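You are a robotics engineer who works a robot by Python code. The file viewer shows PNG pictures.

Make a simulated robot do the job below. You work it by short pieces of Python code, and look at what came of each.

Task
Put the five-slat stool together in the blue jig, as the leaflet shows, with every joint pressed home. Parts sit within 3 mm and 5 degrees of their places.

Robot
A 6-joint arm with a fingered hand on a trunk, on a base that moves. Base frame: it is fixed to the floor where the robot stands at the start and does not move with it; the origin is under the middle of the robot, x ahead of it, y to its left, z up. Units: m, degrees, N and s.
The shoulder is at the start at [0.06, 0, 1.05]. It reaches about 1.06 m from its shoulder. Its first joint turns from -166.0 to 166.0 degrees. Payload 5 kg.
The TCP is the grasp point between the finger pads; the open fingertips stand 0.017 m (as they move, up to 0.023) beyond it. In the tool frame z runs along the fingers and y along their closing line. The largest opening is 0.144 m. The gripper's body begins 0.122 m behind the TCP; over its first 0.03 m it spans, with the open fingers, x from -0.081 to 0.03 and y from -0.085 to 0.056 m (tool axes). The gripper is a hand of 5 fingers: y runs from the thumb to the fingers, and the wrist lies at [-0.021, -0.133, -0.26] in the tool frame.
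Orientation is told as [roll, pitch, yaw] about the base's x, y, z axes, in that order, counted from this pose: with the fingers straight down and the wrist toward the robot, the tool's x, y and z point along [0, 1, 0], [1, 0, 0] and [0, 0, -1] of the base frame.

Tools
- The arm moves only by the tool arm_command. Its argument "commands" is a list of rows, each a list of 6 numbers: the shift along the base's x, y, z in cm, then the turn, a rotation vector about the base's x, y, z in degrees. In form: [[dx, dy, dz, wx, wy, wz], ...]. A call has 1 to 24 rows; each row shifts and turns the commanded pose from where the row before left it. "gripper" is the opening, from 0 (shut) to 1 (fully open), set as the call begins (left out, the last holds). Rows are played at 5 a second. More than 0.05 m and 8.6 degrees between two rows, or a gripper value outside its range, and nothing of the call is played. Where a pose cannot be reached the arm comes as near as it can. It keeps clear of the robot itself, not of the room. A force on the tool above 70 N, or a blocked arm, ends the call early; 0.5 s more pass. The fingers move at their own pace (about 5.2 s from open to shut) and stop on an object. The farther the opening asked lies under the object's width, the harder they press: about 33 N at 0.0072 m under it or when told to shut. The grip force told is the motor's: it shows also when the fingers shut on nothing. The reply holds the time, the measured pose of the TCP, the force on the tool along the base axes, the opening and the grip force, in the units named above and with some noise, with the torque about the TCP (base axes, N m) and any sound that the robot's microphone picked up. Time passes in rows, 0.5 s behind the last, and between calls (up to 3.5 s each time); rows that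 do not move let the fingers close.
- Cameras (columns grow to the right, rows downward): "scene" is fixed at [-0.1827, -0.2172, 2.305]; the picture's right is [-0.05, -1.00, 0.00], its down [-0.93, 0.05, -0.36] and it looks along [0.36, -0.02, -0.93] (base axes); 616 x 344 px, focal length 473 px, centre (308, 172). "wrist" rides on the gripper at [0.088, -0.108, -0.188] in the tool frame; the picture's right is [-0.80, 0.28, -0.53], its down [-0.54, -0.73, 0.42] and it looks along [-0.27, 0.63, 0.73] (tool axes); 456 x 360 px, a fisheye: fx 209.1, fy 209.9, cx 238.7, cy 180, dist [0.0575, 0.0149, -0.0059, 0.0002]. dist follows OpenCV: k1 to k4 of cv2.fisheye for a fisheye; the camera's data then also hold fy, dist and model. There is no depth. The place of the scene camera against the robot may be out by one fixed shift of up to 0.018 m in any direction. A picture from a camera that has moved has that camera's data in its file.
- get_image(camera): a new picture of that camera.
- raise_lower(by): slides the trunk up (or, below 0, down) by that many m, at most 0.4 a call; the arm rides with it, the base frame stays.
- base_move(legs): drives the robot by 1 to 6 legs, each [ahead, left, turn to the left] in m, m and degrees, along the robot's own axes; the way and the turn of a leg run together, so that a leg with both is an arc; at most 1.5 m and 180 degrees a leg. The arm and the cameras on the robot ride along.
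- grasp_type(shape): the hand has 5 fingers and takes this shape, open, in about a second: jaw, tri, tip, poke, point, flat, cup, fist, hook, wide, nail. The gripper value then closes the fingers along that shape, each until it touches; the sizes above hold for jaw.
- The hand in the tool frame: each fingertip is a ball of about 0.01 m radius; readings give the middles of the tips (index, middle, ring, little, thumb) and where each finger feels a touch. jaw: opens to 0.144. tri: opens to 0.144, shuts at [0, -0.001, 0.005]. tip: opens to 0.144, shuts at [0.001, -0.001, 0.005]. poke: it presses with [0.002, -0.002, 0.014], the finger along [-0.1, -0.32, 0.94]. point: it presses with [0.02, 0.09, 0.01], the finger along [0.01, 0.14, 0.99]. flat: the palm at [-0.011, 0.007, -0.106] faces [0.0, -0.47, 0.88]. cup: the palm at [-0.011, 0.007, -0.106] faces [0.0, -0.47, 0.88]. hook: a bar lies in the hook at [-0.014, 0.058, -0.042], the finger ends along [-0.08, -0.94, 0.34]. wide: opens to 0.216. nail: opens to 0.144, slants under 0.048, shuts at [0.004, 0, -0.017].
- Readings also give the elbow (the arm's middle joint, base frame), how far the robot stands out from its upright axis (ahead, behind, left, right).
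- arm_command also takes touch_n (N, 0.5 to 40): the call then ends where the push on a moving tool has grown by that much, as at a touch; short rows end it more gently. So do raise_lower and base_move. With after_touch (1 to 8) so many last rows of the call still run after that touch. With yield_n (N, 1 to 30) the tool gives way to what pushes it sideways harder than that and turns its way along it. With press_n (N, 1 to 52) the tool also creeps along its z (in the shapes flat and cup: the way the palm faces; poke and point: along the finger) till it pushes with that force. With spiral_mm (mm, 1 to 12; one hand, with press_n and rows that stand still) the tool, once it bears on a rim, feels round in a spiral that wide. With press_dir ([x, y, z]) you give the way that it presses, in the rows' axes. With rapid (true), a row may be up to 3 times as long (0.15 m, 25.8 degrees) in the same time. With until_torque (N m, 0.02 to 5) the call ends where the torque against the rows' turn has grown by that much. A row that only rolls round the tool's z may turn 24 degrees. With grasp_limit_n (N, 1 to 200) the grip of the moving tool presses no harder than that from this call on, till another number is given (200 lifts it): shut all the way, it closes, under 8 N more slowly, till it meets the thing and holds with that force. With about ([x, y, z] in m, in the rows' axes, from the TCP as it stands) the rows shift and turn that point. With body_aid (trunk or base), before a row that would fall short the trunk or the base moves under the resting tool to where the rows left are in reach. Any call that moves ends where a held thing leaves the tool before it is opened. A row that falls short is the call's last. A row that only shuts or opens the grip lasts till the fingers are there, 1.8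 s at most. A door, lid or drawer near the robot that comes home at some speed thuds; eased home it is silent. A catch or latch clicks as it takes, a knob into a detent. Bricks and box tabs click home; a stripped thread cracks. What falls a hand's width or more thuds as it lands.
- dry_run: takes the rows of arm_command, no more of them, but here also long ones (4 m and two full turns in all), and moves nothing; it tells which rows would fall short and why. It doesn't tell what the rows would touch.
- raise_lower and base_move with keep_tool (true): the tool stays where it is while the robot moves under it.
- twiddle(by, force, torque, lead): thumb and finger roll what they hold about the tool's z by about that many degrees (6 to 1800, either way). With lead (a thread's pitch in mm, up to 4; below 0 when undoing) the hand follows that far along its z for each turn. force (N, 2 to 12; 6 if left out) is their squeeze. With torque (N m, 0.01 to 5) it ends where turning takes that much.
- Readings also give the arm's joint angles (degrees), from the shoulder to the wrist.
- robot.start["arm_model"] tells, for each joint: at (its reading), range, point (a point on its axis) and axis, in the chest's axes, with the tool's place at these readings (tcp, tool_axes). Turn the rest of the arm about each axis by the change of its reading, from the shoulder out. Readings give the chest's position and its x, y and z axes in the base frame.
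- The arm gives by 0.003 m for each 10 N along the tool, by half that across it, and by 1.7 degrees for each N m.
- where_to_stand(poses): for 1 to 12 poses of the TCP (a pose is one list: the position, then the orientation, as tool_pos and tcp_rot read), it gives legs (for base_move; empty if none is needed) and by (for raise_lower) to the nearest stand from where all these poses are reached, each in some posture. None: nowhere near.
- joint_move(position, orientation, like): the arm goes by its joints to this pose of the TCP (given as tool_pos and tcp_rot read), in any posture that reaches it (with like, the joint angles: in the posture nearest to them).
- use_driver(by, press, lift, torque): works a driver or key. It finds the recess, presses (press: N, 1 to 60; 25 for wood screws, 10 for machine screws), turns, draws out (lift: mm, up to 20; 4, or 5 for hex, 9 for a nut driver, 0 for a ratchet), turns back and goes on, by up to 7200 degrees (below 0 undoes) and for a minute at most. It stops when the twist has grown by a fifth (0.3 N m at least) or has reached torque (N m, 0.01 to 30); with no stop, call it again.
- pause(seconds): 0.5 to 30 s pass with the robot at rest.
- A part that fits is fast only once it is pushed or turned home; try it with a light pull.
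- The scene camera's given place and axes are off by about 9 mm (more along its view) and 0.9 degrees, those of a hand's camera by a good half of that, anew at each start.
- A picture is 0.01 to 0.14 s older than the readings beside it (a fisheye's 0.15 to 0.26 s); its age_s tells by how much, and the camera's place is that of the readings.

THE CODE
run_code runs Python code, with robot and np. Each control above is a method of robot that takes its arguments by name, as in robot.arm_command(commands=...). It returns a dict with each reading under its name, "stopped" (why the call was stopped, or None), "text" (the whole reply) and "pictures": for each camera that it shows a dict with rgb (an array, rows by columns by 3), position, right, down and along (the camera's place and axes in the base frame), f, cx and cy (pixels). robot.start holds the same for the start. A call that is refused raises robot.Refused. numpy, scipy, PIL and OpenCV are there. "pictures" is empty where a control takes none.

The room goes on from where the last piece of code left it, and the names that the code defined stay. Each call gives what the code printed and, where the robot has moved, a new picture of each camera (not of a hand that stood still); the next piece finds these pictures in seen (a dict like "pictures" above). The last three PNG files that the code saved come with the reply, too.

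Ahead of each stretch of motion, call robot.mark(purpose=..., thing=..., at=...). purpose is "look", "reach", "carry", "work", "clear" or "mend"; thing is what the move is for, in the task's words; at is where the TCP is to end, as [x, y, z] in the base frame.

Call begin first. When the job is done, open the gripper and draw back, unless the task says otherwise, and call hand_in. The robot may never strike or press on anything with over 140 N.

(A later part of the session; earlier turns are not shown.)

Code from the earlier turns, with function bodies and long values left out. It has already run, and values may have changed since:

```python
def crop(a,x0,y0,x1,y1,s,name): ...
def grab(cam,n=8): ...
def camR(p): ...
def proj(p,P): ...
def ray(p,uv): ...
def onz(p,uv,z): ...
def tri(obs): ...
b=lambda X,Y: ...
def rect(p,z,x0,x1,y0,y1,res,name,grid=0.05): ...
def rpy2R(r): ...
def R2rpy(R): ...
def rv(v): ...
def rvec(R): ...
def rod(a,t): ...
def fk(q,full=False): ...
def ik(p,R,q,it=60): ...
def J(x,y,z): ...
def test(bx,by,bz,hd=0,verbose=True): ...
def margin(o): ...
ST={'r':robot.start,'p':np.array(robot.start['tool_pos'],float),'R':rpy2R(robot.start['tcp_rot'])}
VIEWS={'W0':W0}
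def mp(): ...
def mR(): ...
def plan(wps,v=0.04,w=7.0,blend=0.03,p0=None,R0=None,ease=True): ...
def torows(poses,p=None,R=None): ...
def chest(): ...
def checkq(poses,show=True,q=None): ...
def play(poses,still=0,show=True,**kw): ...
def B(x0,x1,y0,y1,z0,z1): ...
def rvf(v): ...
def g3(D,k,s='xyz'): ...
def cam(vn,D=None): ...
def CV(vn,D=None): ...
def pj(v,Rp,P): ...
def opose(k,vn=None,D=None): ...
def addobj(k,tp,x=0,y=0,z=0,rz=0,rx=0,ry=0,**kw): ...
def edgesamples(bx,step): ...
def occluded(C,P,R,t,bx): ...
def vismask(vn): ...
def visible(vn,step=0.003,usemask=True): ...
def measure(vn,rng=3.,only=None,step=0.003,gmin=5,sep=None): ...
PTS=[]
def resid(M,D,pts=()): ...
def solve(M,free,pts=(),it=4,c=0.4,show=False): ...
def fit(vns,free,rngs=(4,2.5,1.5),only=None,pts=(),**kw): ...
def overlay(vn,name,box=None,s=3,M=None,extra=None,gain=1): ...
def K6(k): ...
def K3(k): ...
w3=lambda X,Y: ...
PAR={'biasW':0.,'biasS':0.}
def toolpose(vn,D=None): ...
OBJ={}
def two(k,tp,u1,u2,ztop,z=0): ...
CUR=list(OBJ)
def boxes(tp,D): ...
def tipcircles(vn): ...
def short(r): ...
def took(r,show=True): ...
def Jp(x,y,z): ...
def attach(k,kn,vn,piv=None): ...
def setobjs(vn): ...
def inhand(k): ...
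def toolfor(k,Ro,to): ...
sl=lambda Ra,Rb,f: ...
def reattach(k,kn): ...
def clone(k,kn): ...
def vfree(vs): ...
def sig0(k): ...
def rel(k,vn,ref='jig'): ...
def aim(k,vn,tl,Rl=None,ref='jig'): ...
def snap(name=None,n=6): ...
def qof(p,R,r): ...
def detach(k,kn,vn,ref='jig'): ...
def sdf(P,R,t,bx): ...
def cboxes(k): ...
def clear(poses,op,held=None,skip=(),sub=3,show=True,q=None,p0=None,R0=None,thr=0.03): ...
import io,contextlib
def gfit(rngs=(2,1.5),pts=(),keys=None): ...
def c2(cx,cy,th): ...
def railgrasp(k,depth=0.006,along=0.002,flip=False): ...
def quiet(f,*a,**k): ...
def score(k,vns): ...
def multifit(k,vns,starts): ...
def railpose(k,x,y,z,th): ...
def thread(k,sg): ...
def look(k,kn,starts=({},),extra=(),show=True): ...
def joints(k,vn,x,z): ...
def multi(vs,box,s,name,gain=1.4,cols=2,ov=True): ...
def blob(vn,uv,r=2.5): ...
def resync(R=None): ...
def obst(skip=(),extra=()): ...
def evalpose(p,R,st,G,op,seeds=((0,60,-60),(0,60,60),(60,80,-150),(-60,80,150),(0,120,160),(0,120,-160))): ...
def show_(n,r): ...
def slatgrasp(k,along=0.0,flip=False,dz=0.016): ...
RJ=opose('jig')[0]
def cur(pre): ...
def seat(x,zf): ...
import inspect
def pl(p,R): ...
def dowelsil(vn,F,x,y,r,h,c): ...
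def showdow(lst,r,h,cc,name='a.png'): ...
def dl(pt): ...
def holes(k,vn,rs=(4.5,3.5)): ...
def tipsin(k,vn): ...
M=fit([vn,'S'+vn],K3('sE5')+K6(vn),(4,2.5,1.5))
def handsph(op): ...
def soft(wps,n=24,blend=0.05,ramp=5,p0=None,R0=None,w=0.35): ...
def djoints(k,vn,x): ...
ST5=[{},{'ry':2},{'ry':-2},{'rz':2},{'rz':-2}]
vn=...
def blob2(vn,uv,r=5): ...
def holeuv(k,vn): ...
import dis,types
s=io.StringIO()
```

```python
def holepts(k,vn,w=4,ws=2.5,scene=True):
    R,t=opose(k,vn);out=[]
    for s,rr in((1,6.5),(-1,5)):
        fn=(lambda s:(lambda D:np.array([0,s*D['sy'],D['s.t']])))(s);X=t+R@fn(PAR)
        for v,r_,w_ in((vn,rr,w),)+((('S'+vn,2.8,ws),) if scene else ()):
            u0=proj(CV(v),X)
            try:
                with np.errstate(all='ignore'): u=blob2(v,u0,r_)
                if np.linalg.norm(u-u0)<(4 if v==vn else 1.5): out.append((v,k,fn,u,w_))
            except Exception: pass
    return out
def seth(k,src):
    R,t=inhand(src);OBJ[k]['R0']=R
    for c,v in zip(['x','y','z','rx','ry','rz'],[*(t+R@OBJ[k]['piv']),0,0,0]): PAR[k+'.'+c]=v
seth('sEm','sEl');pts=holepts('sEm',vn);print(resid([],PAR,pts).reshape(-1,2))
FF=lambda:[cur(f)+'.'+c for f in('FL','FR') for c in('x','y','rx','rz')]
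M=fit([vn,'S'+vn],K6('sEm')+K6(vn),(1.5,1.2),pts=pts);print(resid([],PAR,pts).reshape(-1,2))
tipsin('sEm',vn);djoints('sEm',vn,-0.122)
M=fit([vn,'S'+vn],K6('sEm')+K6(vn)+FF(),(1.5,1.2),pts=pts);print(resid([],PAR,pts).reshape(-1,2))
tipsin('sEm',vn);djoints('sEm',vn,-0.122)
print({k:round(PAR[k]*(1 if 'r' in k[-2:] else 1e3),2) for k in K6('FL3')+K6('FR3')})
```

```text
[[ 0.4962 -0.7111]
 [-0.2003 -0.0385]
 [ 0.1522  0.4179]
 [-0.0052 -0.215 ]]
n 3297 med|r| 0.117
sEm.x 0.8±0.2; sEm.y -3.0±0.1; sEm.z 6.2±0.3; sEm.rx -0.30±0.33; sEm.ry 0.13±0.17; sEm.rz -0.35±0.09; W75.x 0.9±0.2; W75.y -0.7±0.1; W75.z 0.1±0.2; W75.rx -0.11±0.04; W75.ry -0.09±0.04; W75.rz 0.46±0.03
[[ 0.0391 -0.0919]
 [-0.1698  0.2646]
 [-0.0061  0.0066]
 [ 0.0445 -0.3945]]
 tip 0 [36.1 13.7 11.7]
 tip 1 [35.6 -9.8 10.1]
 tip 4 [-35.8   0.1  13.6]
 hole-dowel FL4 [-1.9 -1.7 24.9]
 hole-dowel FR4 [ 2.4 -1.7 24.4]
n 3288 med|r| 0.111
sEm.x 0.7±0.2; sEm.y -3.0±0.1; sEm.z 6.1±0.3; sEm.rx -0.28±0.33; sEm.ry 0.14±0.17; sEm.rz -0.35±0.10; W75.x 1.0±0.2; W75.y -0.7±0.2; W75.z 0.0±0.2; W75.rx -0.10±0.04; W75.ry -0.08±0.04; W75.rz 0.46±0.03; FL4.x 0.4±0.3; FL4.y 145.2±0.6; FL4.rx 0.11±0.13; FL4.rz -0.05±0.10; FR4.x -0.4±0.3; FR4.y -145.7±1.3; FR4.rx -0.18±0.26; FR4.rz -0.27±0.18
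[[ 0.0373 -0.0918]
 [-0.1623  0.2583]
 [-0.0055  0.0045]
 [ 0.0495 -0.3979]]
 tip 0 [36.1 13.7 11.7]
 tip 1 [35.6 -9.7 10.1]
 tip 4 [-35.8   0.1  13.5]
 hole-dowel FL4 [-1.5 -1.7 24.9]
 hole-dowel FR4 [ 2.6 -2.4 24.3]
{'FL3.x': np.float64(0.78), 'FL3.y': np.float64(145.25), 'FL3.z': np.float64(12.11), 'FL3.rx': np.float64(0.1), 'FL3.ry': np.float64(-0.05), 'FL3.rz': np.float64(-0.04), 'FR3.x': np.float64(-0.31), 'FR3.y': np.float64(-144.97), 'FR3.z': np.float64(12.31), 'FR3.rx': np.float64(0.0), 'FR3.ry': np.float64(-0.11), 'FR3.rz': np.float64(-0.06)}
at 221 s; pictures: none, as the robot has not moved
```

```python
for i in range(64,76):
    for v in('W%d'%i,'SW%d'%i): VIEWS[v]['objs']=[{'FL3':'FL4','FR3':'FR4'}.get(o,o) for o in VIEWS[v]['objs']]
vs=['W64','W65','W66','W73','W75']
quiet(fit,vs+['S'+v for v in vs],K6('FL4')+K6('FR4')+K6('RUN')+K6('RUF')+K6('sEm')+sum([K6(v) for v in vs],[]),(1.5,1.2),pts=pts)
print({k:float(round(PAR[k]*(1 if 'r' in k[-2:] else 1e3),2)) for k in K6('FL4')+K6('FR4')+K6('RUN')+K6('RUF')})
djoints('sEm',vn,-0.122)
tsl,Rsl=seat(-0.122,PAR['f.H']);print(tsl,rvec(Rsl))
def slook(k,kn,x,starts=None,show=True):
    vn=snap();reattach(k,kn);setobjs(vn)
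    quiet(fit,[vn,'S'+vn],K6(vn),(4,2.5,1.5),only=[o for o in CUR if o!=kn])
    if starts: multifit(kn,[vn,'S'+vn],starts)
    pts=holepts(kn,vn)
    M=measure(vn,2.0,only=[kn])+measure('S'+vn,1.5,only=[kn]);solve(M,K6(kn),pts,it=6,c=3)
    M=fit([vn,'S'+vn],K6(kn)+K6(vn),(1.5,1.2),pts=pts);print(' holes res',resid([],PAR,pts).round(2))
    e,a=rel(kn,vn);print('in jig mm',(e*1e3).round(1),'deg',a.round(2));tipsin(kn,vn)
    if x is not None: djoints(kn,vn,x)
    if show: overlay(vn,'a.png',(60,70,350,320),5,M,gain=1.0)
    return vn
r=play(plan([aim('sEm',vn,tsl+[0,0,0.0155],Rsl)],v=0.004,w=0.5),touch_n=2.5)
vn=slook('sEm','sEn',-0.122)
```

```text
{'FL4.x': 0.93, 'FL4.y': 145.76, 'FL4.z': 11.33, 'FL4.rx': 0.18, 'FL4.ry': -0.06, 'FL4.rz': -0.07, 'FR4.x': -0.32, 'FR4.y': -144.45, 'FR4.z': 12.17, 'FR4.rx': 0.1, 'FR4.ry': -0.06, 'FR4.rz': -0.15, 'RUN.x': -91.33, 'RUN.y': -0.18, 'RUN.z': 266.71, 'RUN.rx': -1.55, 'RUN.ry': -0.24, 'RUN.rz': -0.81, 'RUF.x': 90.99, 'RUF.y': -0.13, 'RUF.z': 265.75, 'RUF.rx': 0.21, 'RUF.ry': -0.52, 'RUF.rz': -0.03}
 hole-dowel FL4 [-1.9 -1.9 25.8]
 hole-dowel FR4 [ 2.4 -1.9 24.5]
[-0.122   0.0001  0.3109] [ 0.      0.     -0.2506]
clock: 222.3 | tool_pos: [0.304, -0.2257, 1.0452] | tcp_rot: [-0.8, 0.8, -4.8] | contact_force: [0.9, -0.5, -1.2] | torque: [0.02, 0.01, 0.02] | opening: 0.048 | finger_force: 16.5 | fingertips: [[0.0119, 0.0332, 0.0049], [-0.0115, 0.0324, 0.0066], [-0.0362, -0.005, -0.0926], [-0.0518, -0.0082, -0.1003], [-0.0007, -0.0389, 0.0041]] | touch: [[0.0123, 0.025, 0.0062], [-0.0122, 0.0248, 0.0073], -, -, [-0.0002, -0.0314, 0.006]] | joint angles: [11.7, -13.5, 0.0, 122.3, -4.5, 40.9, -21.6]
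view W76 track err mm [ 0.4 -0.9  0.4] deg [-0.52 -0.14 -0.18]
n 3243 med|r| 0.104
sEn.x 0.5±0.2; sEn.y -3.2±0.2; sEn.z 5.9±0.3; sEn.rx 0.29±0.38; sEn.ry 0.22±0.17; sEn.rz -0.12±0.09; W76.x 0.1±0.1; W76.y 0.6±0.1; W76.z -0.2±0.2; W76.rx 0.06±0.04; W76.ry 0.02±0.04; W76.rz 0.04±0.03
 holes res [ 0.04 -0.13 -0.09  0.03  0.01 -0.05  0.08  0.16]
in jig mm [-122.4    0.4  327.3] deg [-0.19  0.32 -0.28]
 tip 0 [36.2 13.8 11.5]
 tip 1 [35.7 -9.6 10.1]
 tip 4 [-35.7   0.3  13.1]
 hole-dowel FL4 [-0.3  0.3 16.3]
 hole-dowel FR4 [-0.4  0.3 16.5]
at 222 s; pictures: scene, wrist, a.png
```

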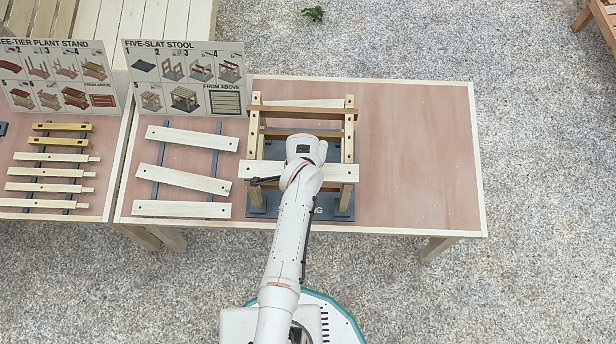

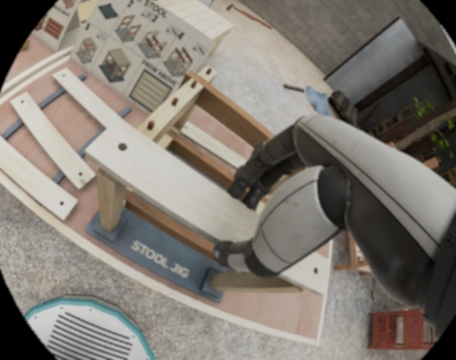

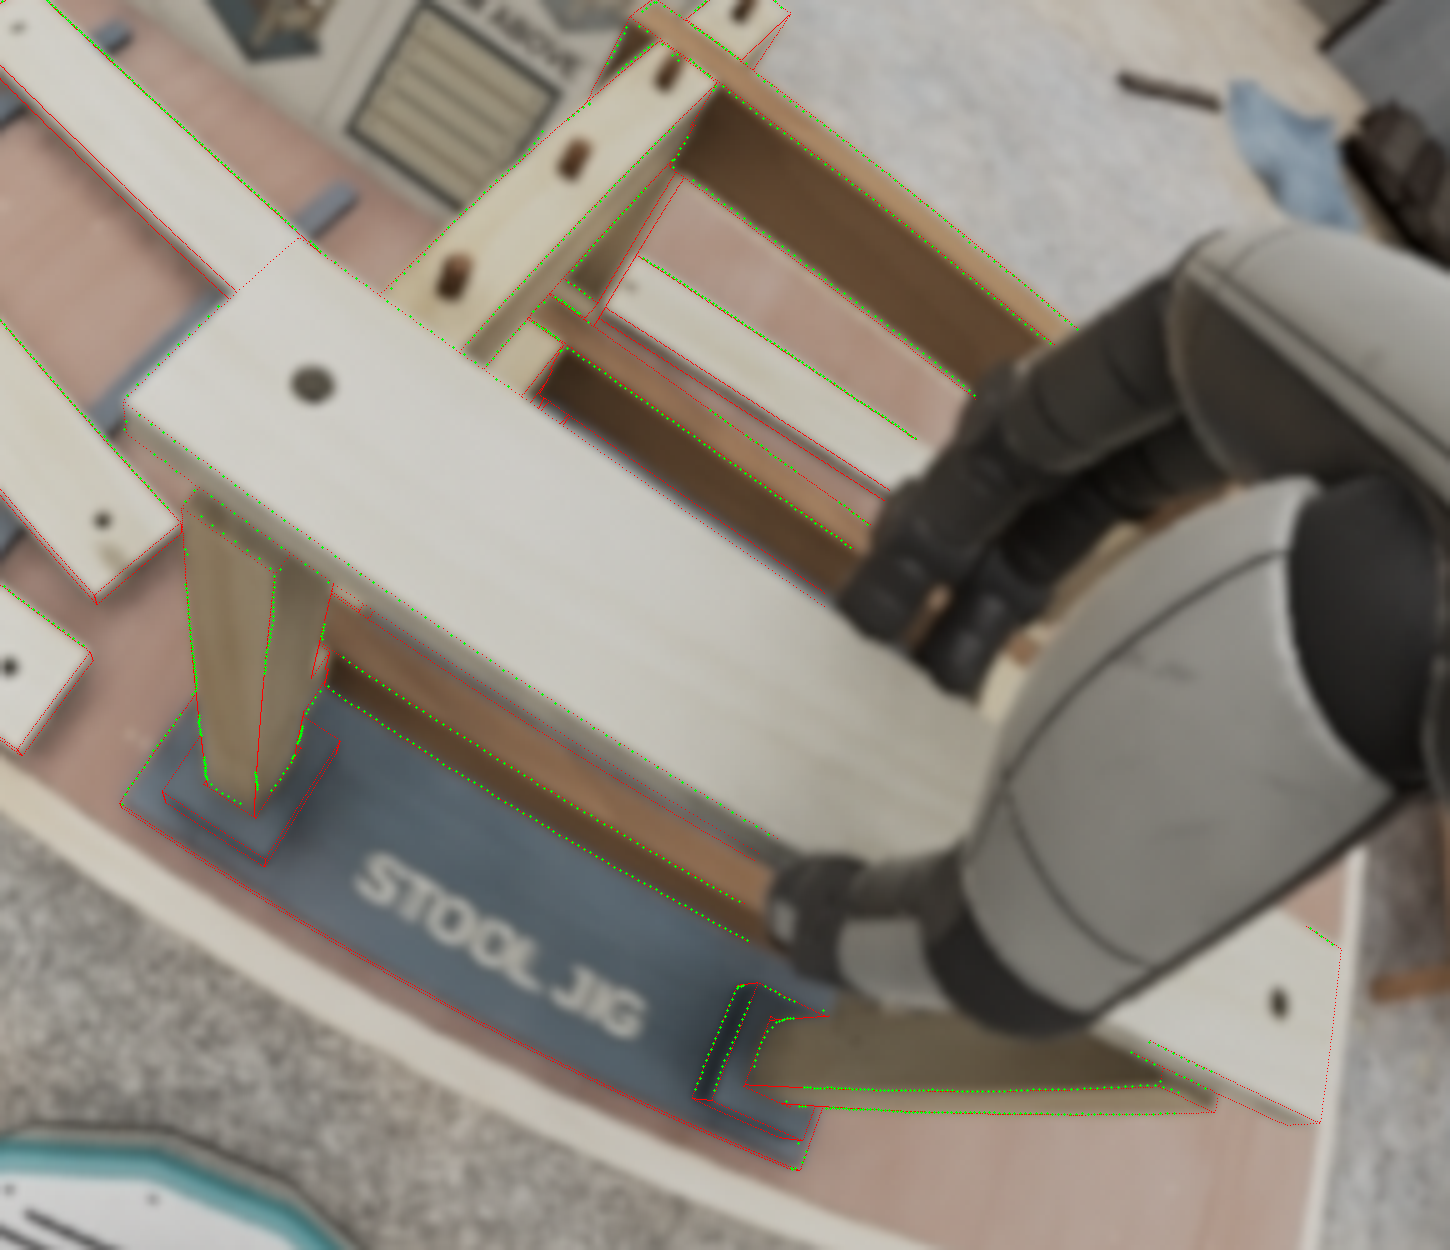

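```python
for c,v in zip(K6('RUN'),(-0.0908,-0.0001,0.2655,-0.04,-0.2,-0.24)): PAR[c]=v
print(K6('RUN'))
r=play(plan([(ST['p']+[0.0002,0,-0.016],None)],v=0.002,ease=False),still=2,touch_n=3.5)
vn=slook('sEn','sEo',-0.122,starts=ST5)
```

```text
['RUN.x', 'RUN.y', 'RUN.z', 'RUN.rx', 'RUN.ry', 'RUN.rz']
clock: 225.1 | tool_pos: [0.3037, -0.2235, 1.0303] | tcp_rot: [-0.8, 0.9, -4.6] | contact_force: [-0.1, 0.6, -0.6] | mean force: [0.54, -0.8, 1.04] | torque: [0.05, -0.03, 0.05] | opening: 0.0483 | finger_force: 16.1 | fingertips: [[0.0123, 0.0318, 0.005], [-0.0125, 0.0319, 0.0047], [-0.0362, -0.005, -0.0926], [-0.0518, -0.0082, -0.1003], [0.0, -0.0401, 0.0037]] | touch: [[0.0132, 0.0245, 0.0057], [-0.0122, 0.0236, 0.0046], -, -, [0.0003, -0.0324, 0.0058]] | joint angles: [11.7, -12.7, 0.0, 123.8, -3.3, 38.3, -21.4] | stopped in row 11: the force on the tool changed by as much as was asked; the commanded pose now lies on the row's line, as far along as the tool got
view W77 track err mm [-0.2 -0.2 -0.7] deg [ 0.06 -0.05 -0.05]
best 126.8 {}
n 3193 med|r| 0.1
sEo.x 0.7±0.3; sEo.y -3.5±0.1; sEo.z 5.9±0.3; sEo.rx -0.67±0.45; sEo.ry 0.01±0.17; sEo.rz 0.26±0.09; W77.x 1.4±0.1; W77.y -0.7±0.1; W77.z -0.3±0.2; W77.rx 0.03±0.04; W77.ry -0.01±0.04; W77.rz -0.05±0.03
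 holes res [-0.09 -0.02  0.06 -0.07  0.06 -0.05  0.16  0.16]
in jig mm [-121.7    0.9  311.7] deg [-0.12 -0.33 -0.47]
 tip 0 [35.1 14.2 11.1]
 tip 1 [ 35.6 -10.6  11.7]
 tip 4 [-36.5   0.7  14. ]
 hole-dowel FL4 [0.8 0.7 0.9]
 hole-dowel FR4 [-0.3  0.8  0.7]
at 225 s; pictures: scene, wrist, a.png
```

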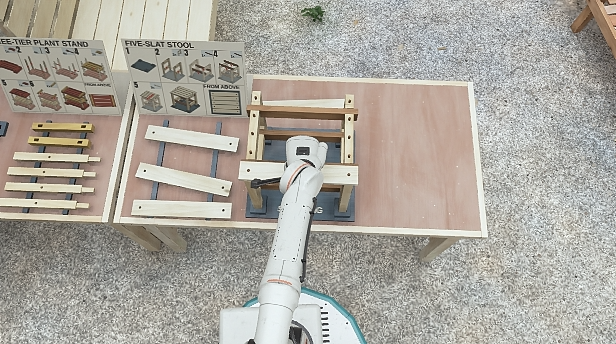

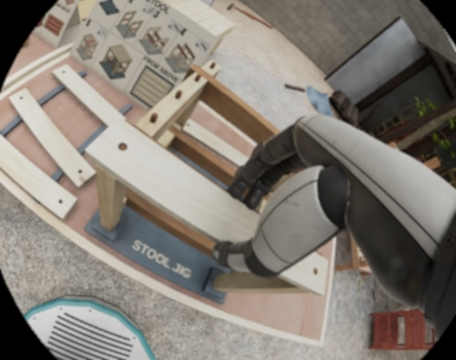

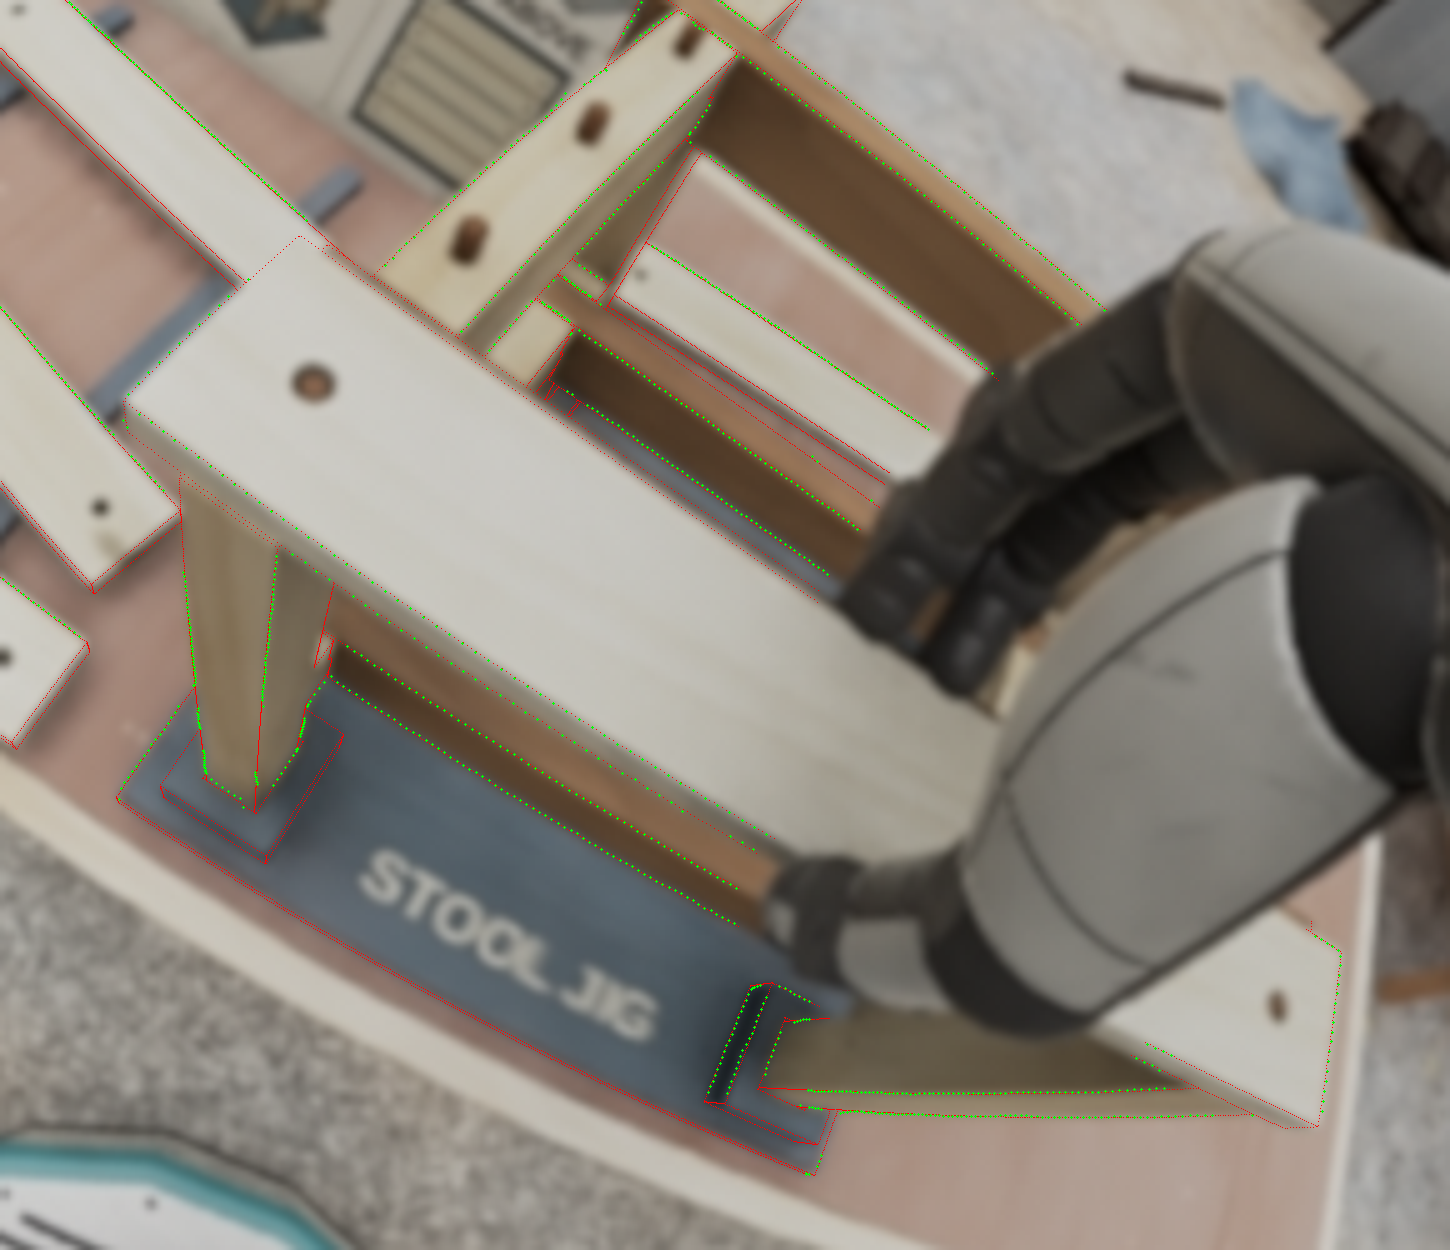

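```python
detach('sEo','S1',vn)
ZT=0.3113+PAR['s.t']
Rp=rpy2R([0,0,-5.2])
def presspos(x,s,h): 
    t,Rr=seat(x,PAR['f.H']);q=t+Rr@np.array([0.002,s*PAR['sy'],0]);return Jp(q[0],q[1],ZT+0.0162+h)
p0=ST['p'].copy();R0=ST['R'].copy()
robot.mark(purpose='clear',thing='first slat',at=[float(x) for x in p0+[0,0,0.02]])
r=play([(p0,R0)]*2+[(p0+[0,0,z],R0) for z in(0.005,0.014,0.021)],gripper=0.43)
robot.mark(purpose='work',thing='first slat, joint over the right dowel',at=[float(x) for x in presspos(-0.122,-1,0)])
P=plan([(presspos(-0.122,-1,0.014),Rp),(presspos(-0.122,-1,0.004),Rp)],v=0.022,blend=0.008)
print(len(P));r=play(P,gripper=0.0)
vn=snap();pts=holepts('S1',vn);M=fit([vn,'S'+vn],K6(vn)+K6('S1'),(2.5,1.5));print(rel('S1',vn));tipsin('S1',vn)
overlay(vn,'a.png',(60,70,350,320),5,M,gain=1.0)
```

```text
clock: 227.4 | tool_pos: [0.3052, -0.2242, 1.0503] | tcp_rot: [-0.9, 0.7, -4.7] | contact_force: [0.0, -0.1, -0.3] | torque: [0.04, -0.03, 0.01] | opening: 0.0621 | finger_force: 0.2 | fingertips: [[0.0125, 0.0411, 0.0069], [-0.0125, 0.0404, 0.0056], [-0.0349, -0.0099, -0.0793], [-0.052, -0.0114, -0.086], [-0.0001, -0.0428, 0.0044]] | joint angles: [11.7, -13.7, 0.0, 121.7, -4.9, 41.8, -21.7]
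9
clock: 229.7 | tool_pos: [0.2906, -0.3705, 1.0441] | tcp_rot: [0.0, -0.2, -5.4] | contact_force: [-0.1, 1.3, 0.1] | torque: [-0.01, -0.01, 0.0] | opening: 0.0 | finger_force: 11.6 | fingertips: [[0.0117, 0.0071, 0.0054], [-0.0118, 0.0063, 0.0062], [-0.0349, -0.0099, -0.0793], [-0.052, -0.0114, -0.086], [0.0005, -0.0087, 0.0049]] | joint angles: [33.7, -6.8, 0.0, 116.4, 14.6, 46.2, -56.4]
view W78 track err mm [ 1.1 -0.6 -0.5] deg [-0.06 -0.16 -0.26]
n 3516 med|r| 0.11
W78.x -0.3±0.2; W78.y -0.3±0.2; W78.z -0.4±0.2; W78.rx 0.08±0.04; W78.ry 0.00±0.04; W78.rz 0.03±0.04; S1.x -121.7±1.2; S1.y 1.1±0.8; S1.z 311.3±3.2; S1.rx -0.17±1.09; S1.ry -0.69±0.53; S1.rz -0.48±0.42
(array([-0.1217,  0.0011,  0.3113]), array([-0.1743, -0.6864, -0.4818]))
 tip 0 [  10.5 -134.9   25.8]
 tip 1 [   9.8 -158.4   24.9]
 tip 4 [  -5.2 -146.2   26.4]
at 230 s; pictures: scene, wrist, a.png
```

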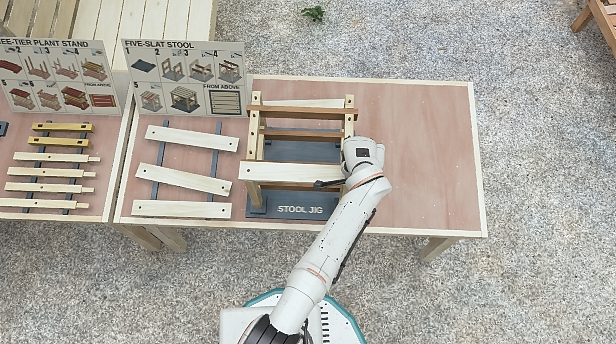

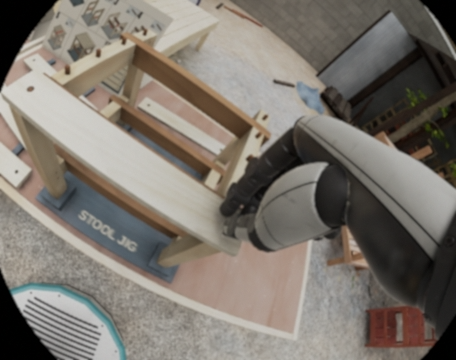

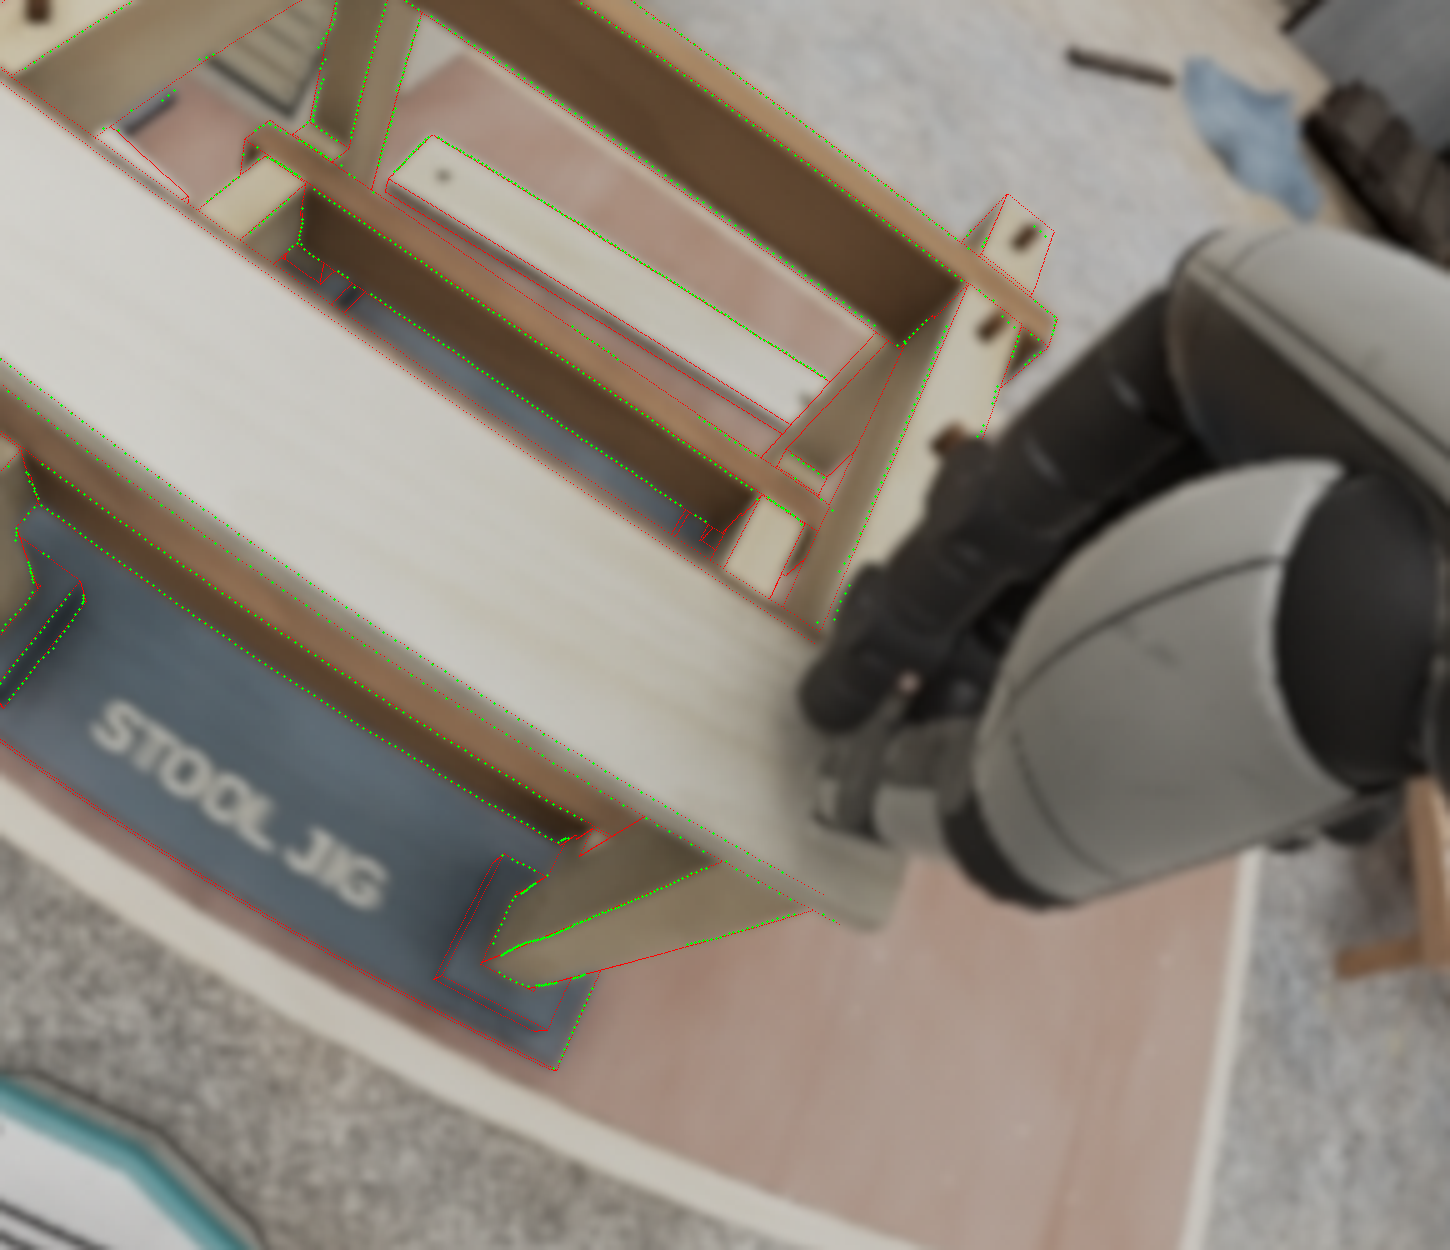

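```python
p0=ST['p'].copy()
r=play([(p0-[0,0,z],Rp) for z in(0.002,0.005,0.010,0.015,0.020)],still=3)
print(r.get('sound'),[k for k in r if k not in('pictures','text')])
vn=snap();M=fit([vn,'S'+vn],K6(vn),(2.5,1.5));tipsin('S1',vn)
```

```text
clock: 231.9 | tool_pos: [0.2919, -0.3712, 1.0411] | tcp_rot: [0.2, -0.5, -5.6] | contact_force: [-5.0, 1.0, 32.4] | mean force: [-5.81, 1.22, 33.58] | torque: [0.19, 0.22, -0.01] | opening: 0.0 | finger_force: 16.0 | fingertips: [[0.0112, 0.0047, 0.0051], [-0.013, 0.0034, 0.0044], [-0.0362, -0.006, -0.091], [-0.0523, -0.0082, -0.0979], [0.0003, -0.0068, 0.003]] | touch: [[0.0071, 0.0046, 0.0117], -, -, -, [0.0029, -0.0066, 0.0116]] | joint angles: [33.8, -6.4, 0.0, 116.7, 15.5, 45.3, -56.7]
None ['stopped', 'clock', 'tool_pos', 'tcp_rot', 'contact_force', 'mean force', 'torque', 'opening', 'finger_force', 'shape', 'fingertips', 'touch', 'joint angles', 'elbow', "joints allow a turn about the tool's z of", 'trunk travel left (down, up)', 'robot x, y, heading', 'stands out', 'chest position', 'chest axes']
view W79 track err mm [ 1.7  0.  16.9] deg [ 0.08 -0.54 -0.43]
n 3523 med|r| 0.115
W79.x -1.4±0.1; W79.y -1.3±0.2; W79.z -0.6±0.2; W79.rx -0.08±0.04; W79.ry 0.07±0.02; W79.rz 0.00±0.03
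 tip 0 [   7.8 -135.9   23.4]
 tip 1 [   6.5 -160.1   24. ]
 tip 4 [  -3.7 -146.8   25.5]
at 232 s; pictures: scene, wrist
```

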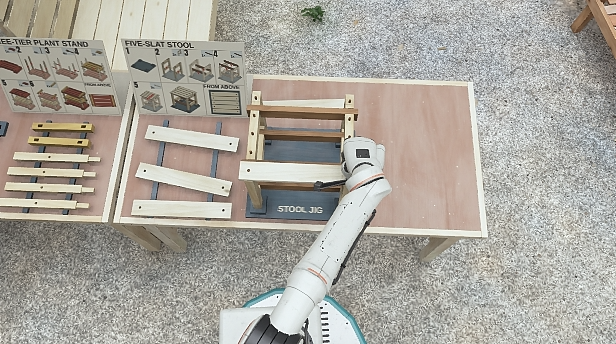

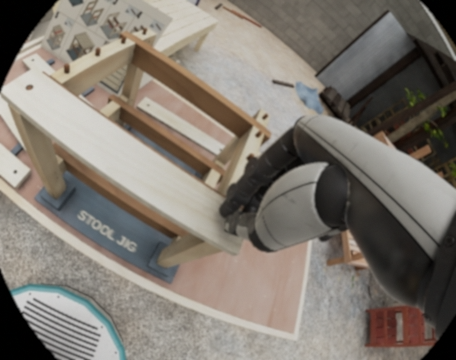

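```python
def pressrows(x,s,R=None,first=False):
    R=Rp if R is None else R;p0=ST['p'].copy();P=[]
    top=presspos(x,s,0.016)
    if not first:
        P=[(p0+[0,0,z],ST['R']) for z in(0.007,0.018)];p0=P[-1][0]
        wps=[(np.r_[p0[:2],top[2]],R)]
    else: wps=[]
    P+=plan(wps+[(top,R),(presspos(x,s,0.004),R)],v=0.022 if first else 0.042,blend=0.008,p0=p0)
    P+=[(presspos(x,s,z),R) for z in(0.001,-0.003,-0.009,-0.016)]
    return P
robot.mark(purpose='work',thing='first slat, joint over the left dowel',at=[float(x) for x in presspos(-0.122,1,0)])
P=pressrows(-0.122,1);print(np.array([RJ.T@(p-Jp(0,0,0)) for p,_ in P]).round(3))
r=play(P,still=3)
vn=snap();M=fit([vn,'S'+vn],K6(vn),(2.5,1.5));tipsin('S1',vn)
```

```text
[[-0.121 -0.145  0.331]
 [-0.121 -0.145  0.342]
 [-0.121 -0.141  0.355]
 [-0.12  -0.108  0.356]
 [-0.12  -0.07   0.356]
 [-0.12  -0.032  0.356]
 [-0.12   0.006  0.356]
 [-0.12   0.044  0.356]
 [-0.12   0.082  0.356]
 [-0.119  0.119  0.356]
 [-0.119  0.143  0.355]
 [-0.119  0.145  0.344]
 [-0.119  0.145  0.341]
 [-0.119  0.145  0.337]
 [-0.119  0.145  0.331]
 [-0.119  0.145  0.324]]
clock: 236.1 | tool_pos: [0.3164, -0.081, 1.0408] | tcp_rot: [0.4, -0.8, -5.1] | contact_force: [-5.5, 0.5, 33.8] | mean force: [-5.21, -0.87, 33.02] | torque: [0.18, 0.26, 0.08] | opening: 0.0 | finger_force: 16.3 | fingertips: [[0.0112, 0.0047, 0.0051], [-0.013, 0.0052, 0.0052], [-0.0345, -0.0059, -0.0924], [-0.0527, -0.0082, -0.0989], [-0.0003, -0.0068, 0.003]] | touch: [[0.0077, 0.0046, 0.0122], -, -, -, [0.0022, -0.0068, 0.0117]] | joint angles: [-10.6, -12.0, 0.0, 122.1, -26.9, 39.8, 16.5]
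view W80 track err mm [ 0.4  0.1 16.1] deg [ 0.32 -0.76  0.03]
n 2812 med|r| 0.118
W80.x 0.6±0.2; W80.y -0.4±0.2; W80.z 0.3±0.2; W80.rx 0.02±0.03; W80.ry -0.01±0.04; W80.rz -0.18±0.03
 tip 0 [  7.2 154.9  24.5]
 tip 1 [  7.8 130.7  24.1]
 tip 4 [ -4.2 143.3  26.5]
at 236 s; pictures: scene, wrist
```

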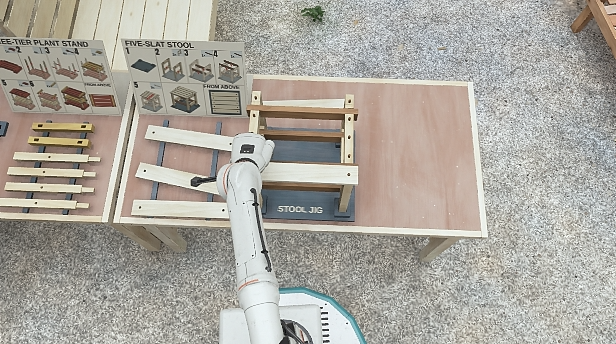

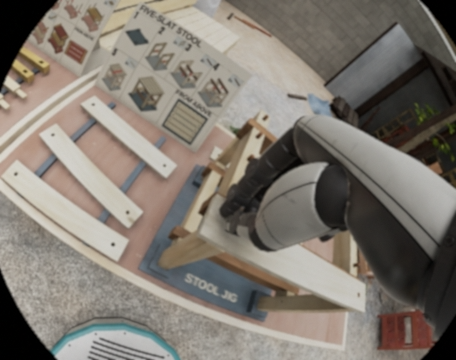

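```python
Rs1,ts1=opose('S1');Rg=rpy2R([0,-1.0,-5.18-0.45+0.8])
pg=ts1+Rs1@np.array([0.001,0.085,0]);pg[2]=Jp(0,0,0.3113+0.0165)[2]
robot.mark(purpose='work',thing='first slat, light pull',at=[float(x) for x in pg])
p0=ST['p'].copy();ST['R']=Rp
r=play([(p0+[0,0,z],Rp) for z in(0.007,0.017,0.025)],show=False)
P=plan([(pg+[0,0,0.022],Rg)],v=0.007);P+=plan([(pg,Rg)],v=0.005,p0=P[-1][0],R0=Rg);print(len(P))
r=play(P,gripper=0.47,touch_n=3)
vn=snap();M=fit([vn,'S'+vn],K6(vn),(2.5,1.5));tipsin('S1',vn)
```

```text
18
clock: 241.7 | tool_pos: [0.3106, -0.1403, 1.0284] | tcp_rot: [0.1, -1.1, -4.9] | contact_force: [-0.3, 0.3, -0.2] | torque: [-0.01, 0.01, 0.02] | opening: 0.0686 | finger_force: 0.0 | fingertips: [[0.0135, 0.044, 0.0054], [-0.0122, 0.0441, 0.0054], [-0.0352, -0.0114, -0.0795], [-0.0509, -0.0119, -0.0878], [0.0004, -0.045, 0.0046]] | joint angles: [-1.4, -14.1, 0.0, 126.0, -16.5, 35.2, 2.5]
view W81 track err mm [-0.4  0.1 -0.6] deg [ 0.1  -0.08 -0.16]
n 2620 med|r| 0.11
W81.x 0.7±0.1; W81.y -1.0±0.2; W81.z 0.0±0.2; W81.rx -0.01±0.03; W81.ry -0.08±0.03; W81.rz 0.06±0.03
 tip 0 [45.5 98.1 11.2]
 tip 1 [45.9 72.4 11. ]
 tip 4 [-43.4  83.9  11.2]
at 242 s; pictures: scene, wrist
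```

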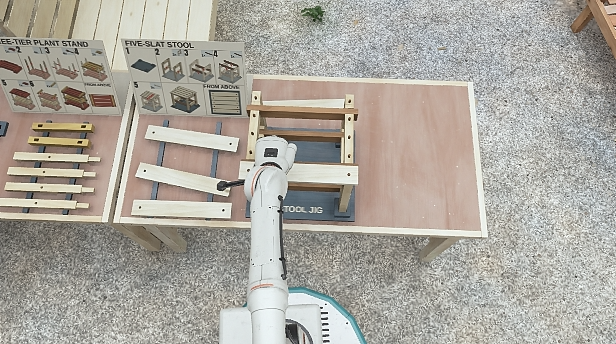

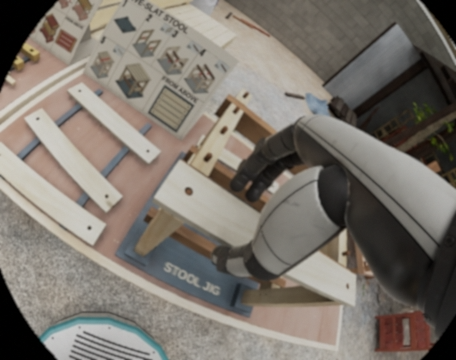

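```python
p0=ST['p']+[-0.001,0,0.0009]
r=play([(p0,Rg)],still=2,gripper=0.0)
va=snap()
r=play([(p0+[0,0,z],Rg) for z in(0.001,0.002,0.003)],still=3)
vn=snap()
for v,k in((va,'S1a'),(vn,'S1b')):
    clone(cur('S1'),k);setobjs(v);quiet(fit,[v,'S'+v],K6(v),(2.5,1.5),only=[o for o in CUR if o!=k]);pts=holepts(k,v)
    quiet(fit,[v,'S'+v],K6(v)+K6(k),(2.5,1.5),pts=pts);djoints(k,v,-0.122);tipsin(k,v)
multi([va,vn],(140,150,240,250),7,'a.png',gain=1,ov=False)
```

```text
clock: 242.8 | tool_pos: [0.3097, -0.1405, 1.0293] | tcp_rot: [0.1, -1.1, -4.9] | contact_force: [-0.5, -0.2, -0.7] | mean force: [0.06, 0.13, 0.04] | torque: [-0.01, -0.02, 0.0] | opening: 0.0549 | finger_force: 14.4 | fingertips: [[0.0128, 0.0361, 0.0056], [-0.0121, 0.0361, 0.0049], [-0.0352, -0.0094, -0.0793], [-0.0509, -0.0119, -0.0878], [-0.0009, -0.04, 0.0038]] | touch: [[0.0136, 0.0267, 0.0054], [-0.012, 0.0268, 0.0053], -, -, [0.0001, -0.029, 0.0051]] | joint angles: [-1.4, -14.3, 0.0, 126.0, -16.5, 35.4, 2.4]
view W82 track err mm [-0.3 -0.3 -1.1] deg [ 0.08 -0.06 -0.08]
clock: 244.2 | tool_pos: [0.3104, -0.1412, 1.0312] | tcp_rot: [0.2, -1.1, -4.7] | contact_force: [-1.8, 0.4, -1.0] | mean force: [-1.18, 0.07, -0.65] | torque: [0.01, -0.01, 0.03] | opening: 0.0506 | finger_force: 15.9 | fingertips: [[0.0122, 0.0348, 0.0063], [-0.012, 0.0358, 0.0052], [-0.0356, -0.0074, -0.0932], [-0.0516, -0.0073, -0.0998], [-0.0003, -0.0364, 0.0041]] | touch: [[0.0112, 0.027, 0.0047], [-0.0122, 0.0271, 0.0054], -, -, [-0.0002, -0.0291, 0.0036]] | joint angles: [-1.2, -14.4, 0.0, 125.7, -16.2, 35.7, 1.8]
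view W83 track err mm [ 0.6 -0.1 -1. ] deg [ 0.13 -0.08  0.03]
 hole-dowel FL4 [-0.4  0.9  1.4]
 hole-dowel FR4 [-0.4  0.9  1. ]
 tip 0 [36.4 97.1 10.5]
 tip 1 [37.6 72.9 11.6]
 tip 4 [-34.7  84.   10.9]
 hole-dowel FL4 [ 0.3 -0.4  4.9]
 hole-dowel FR4 [ 0.5 -0.3  1.4]
 tip 0 [36.  97.5 10.4]
 tip 1 [37.2 73.4 11.7]
 tip 4 [-35.1  84.5  10.3]
at 244 s; pictures: scene, wrist, t.png, a.png
```

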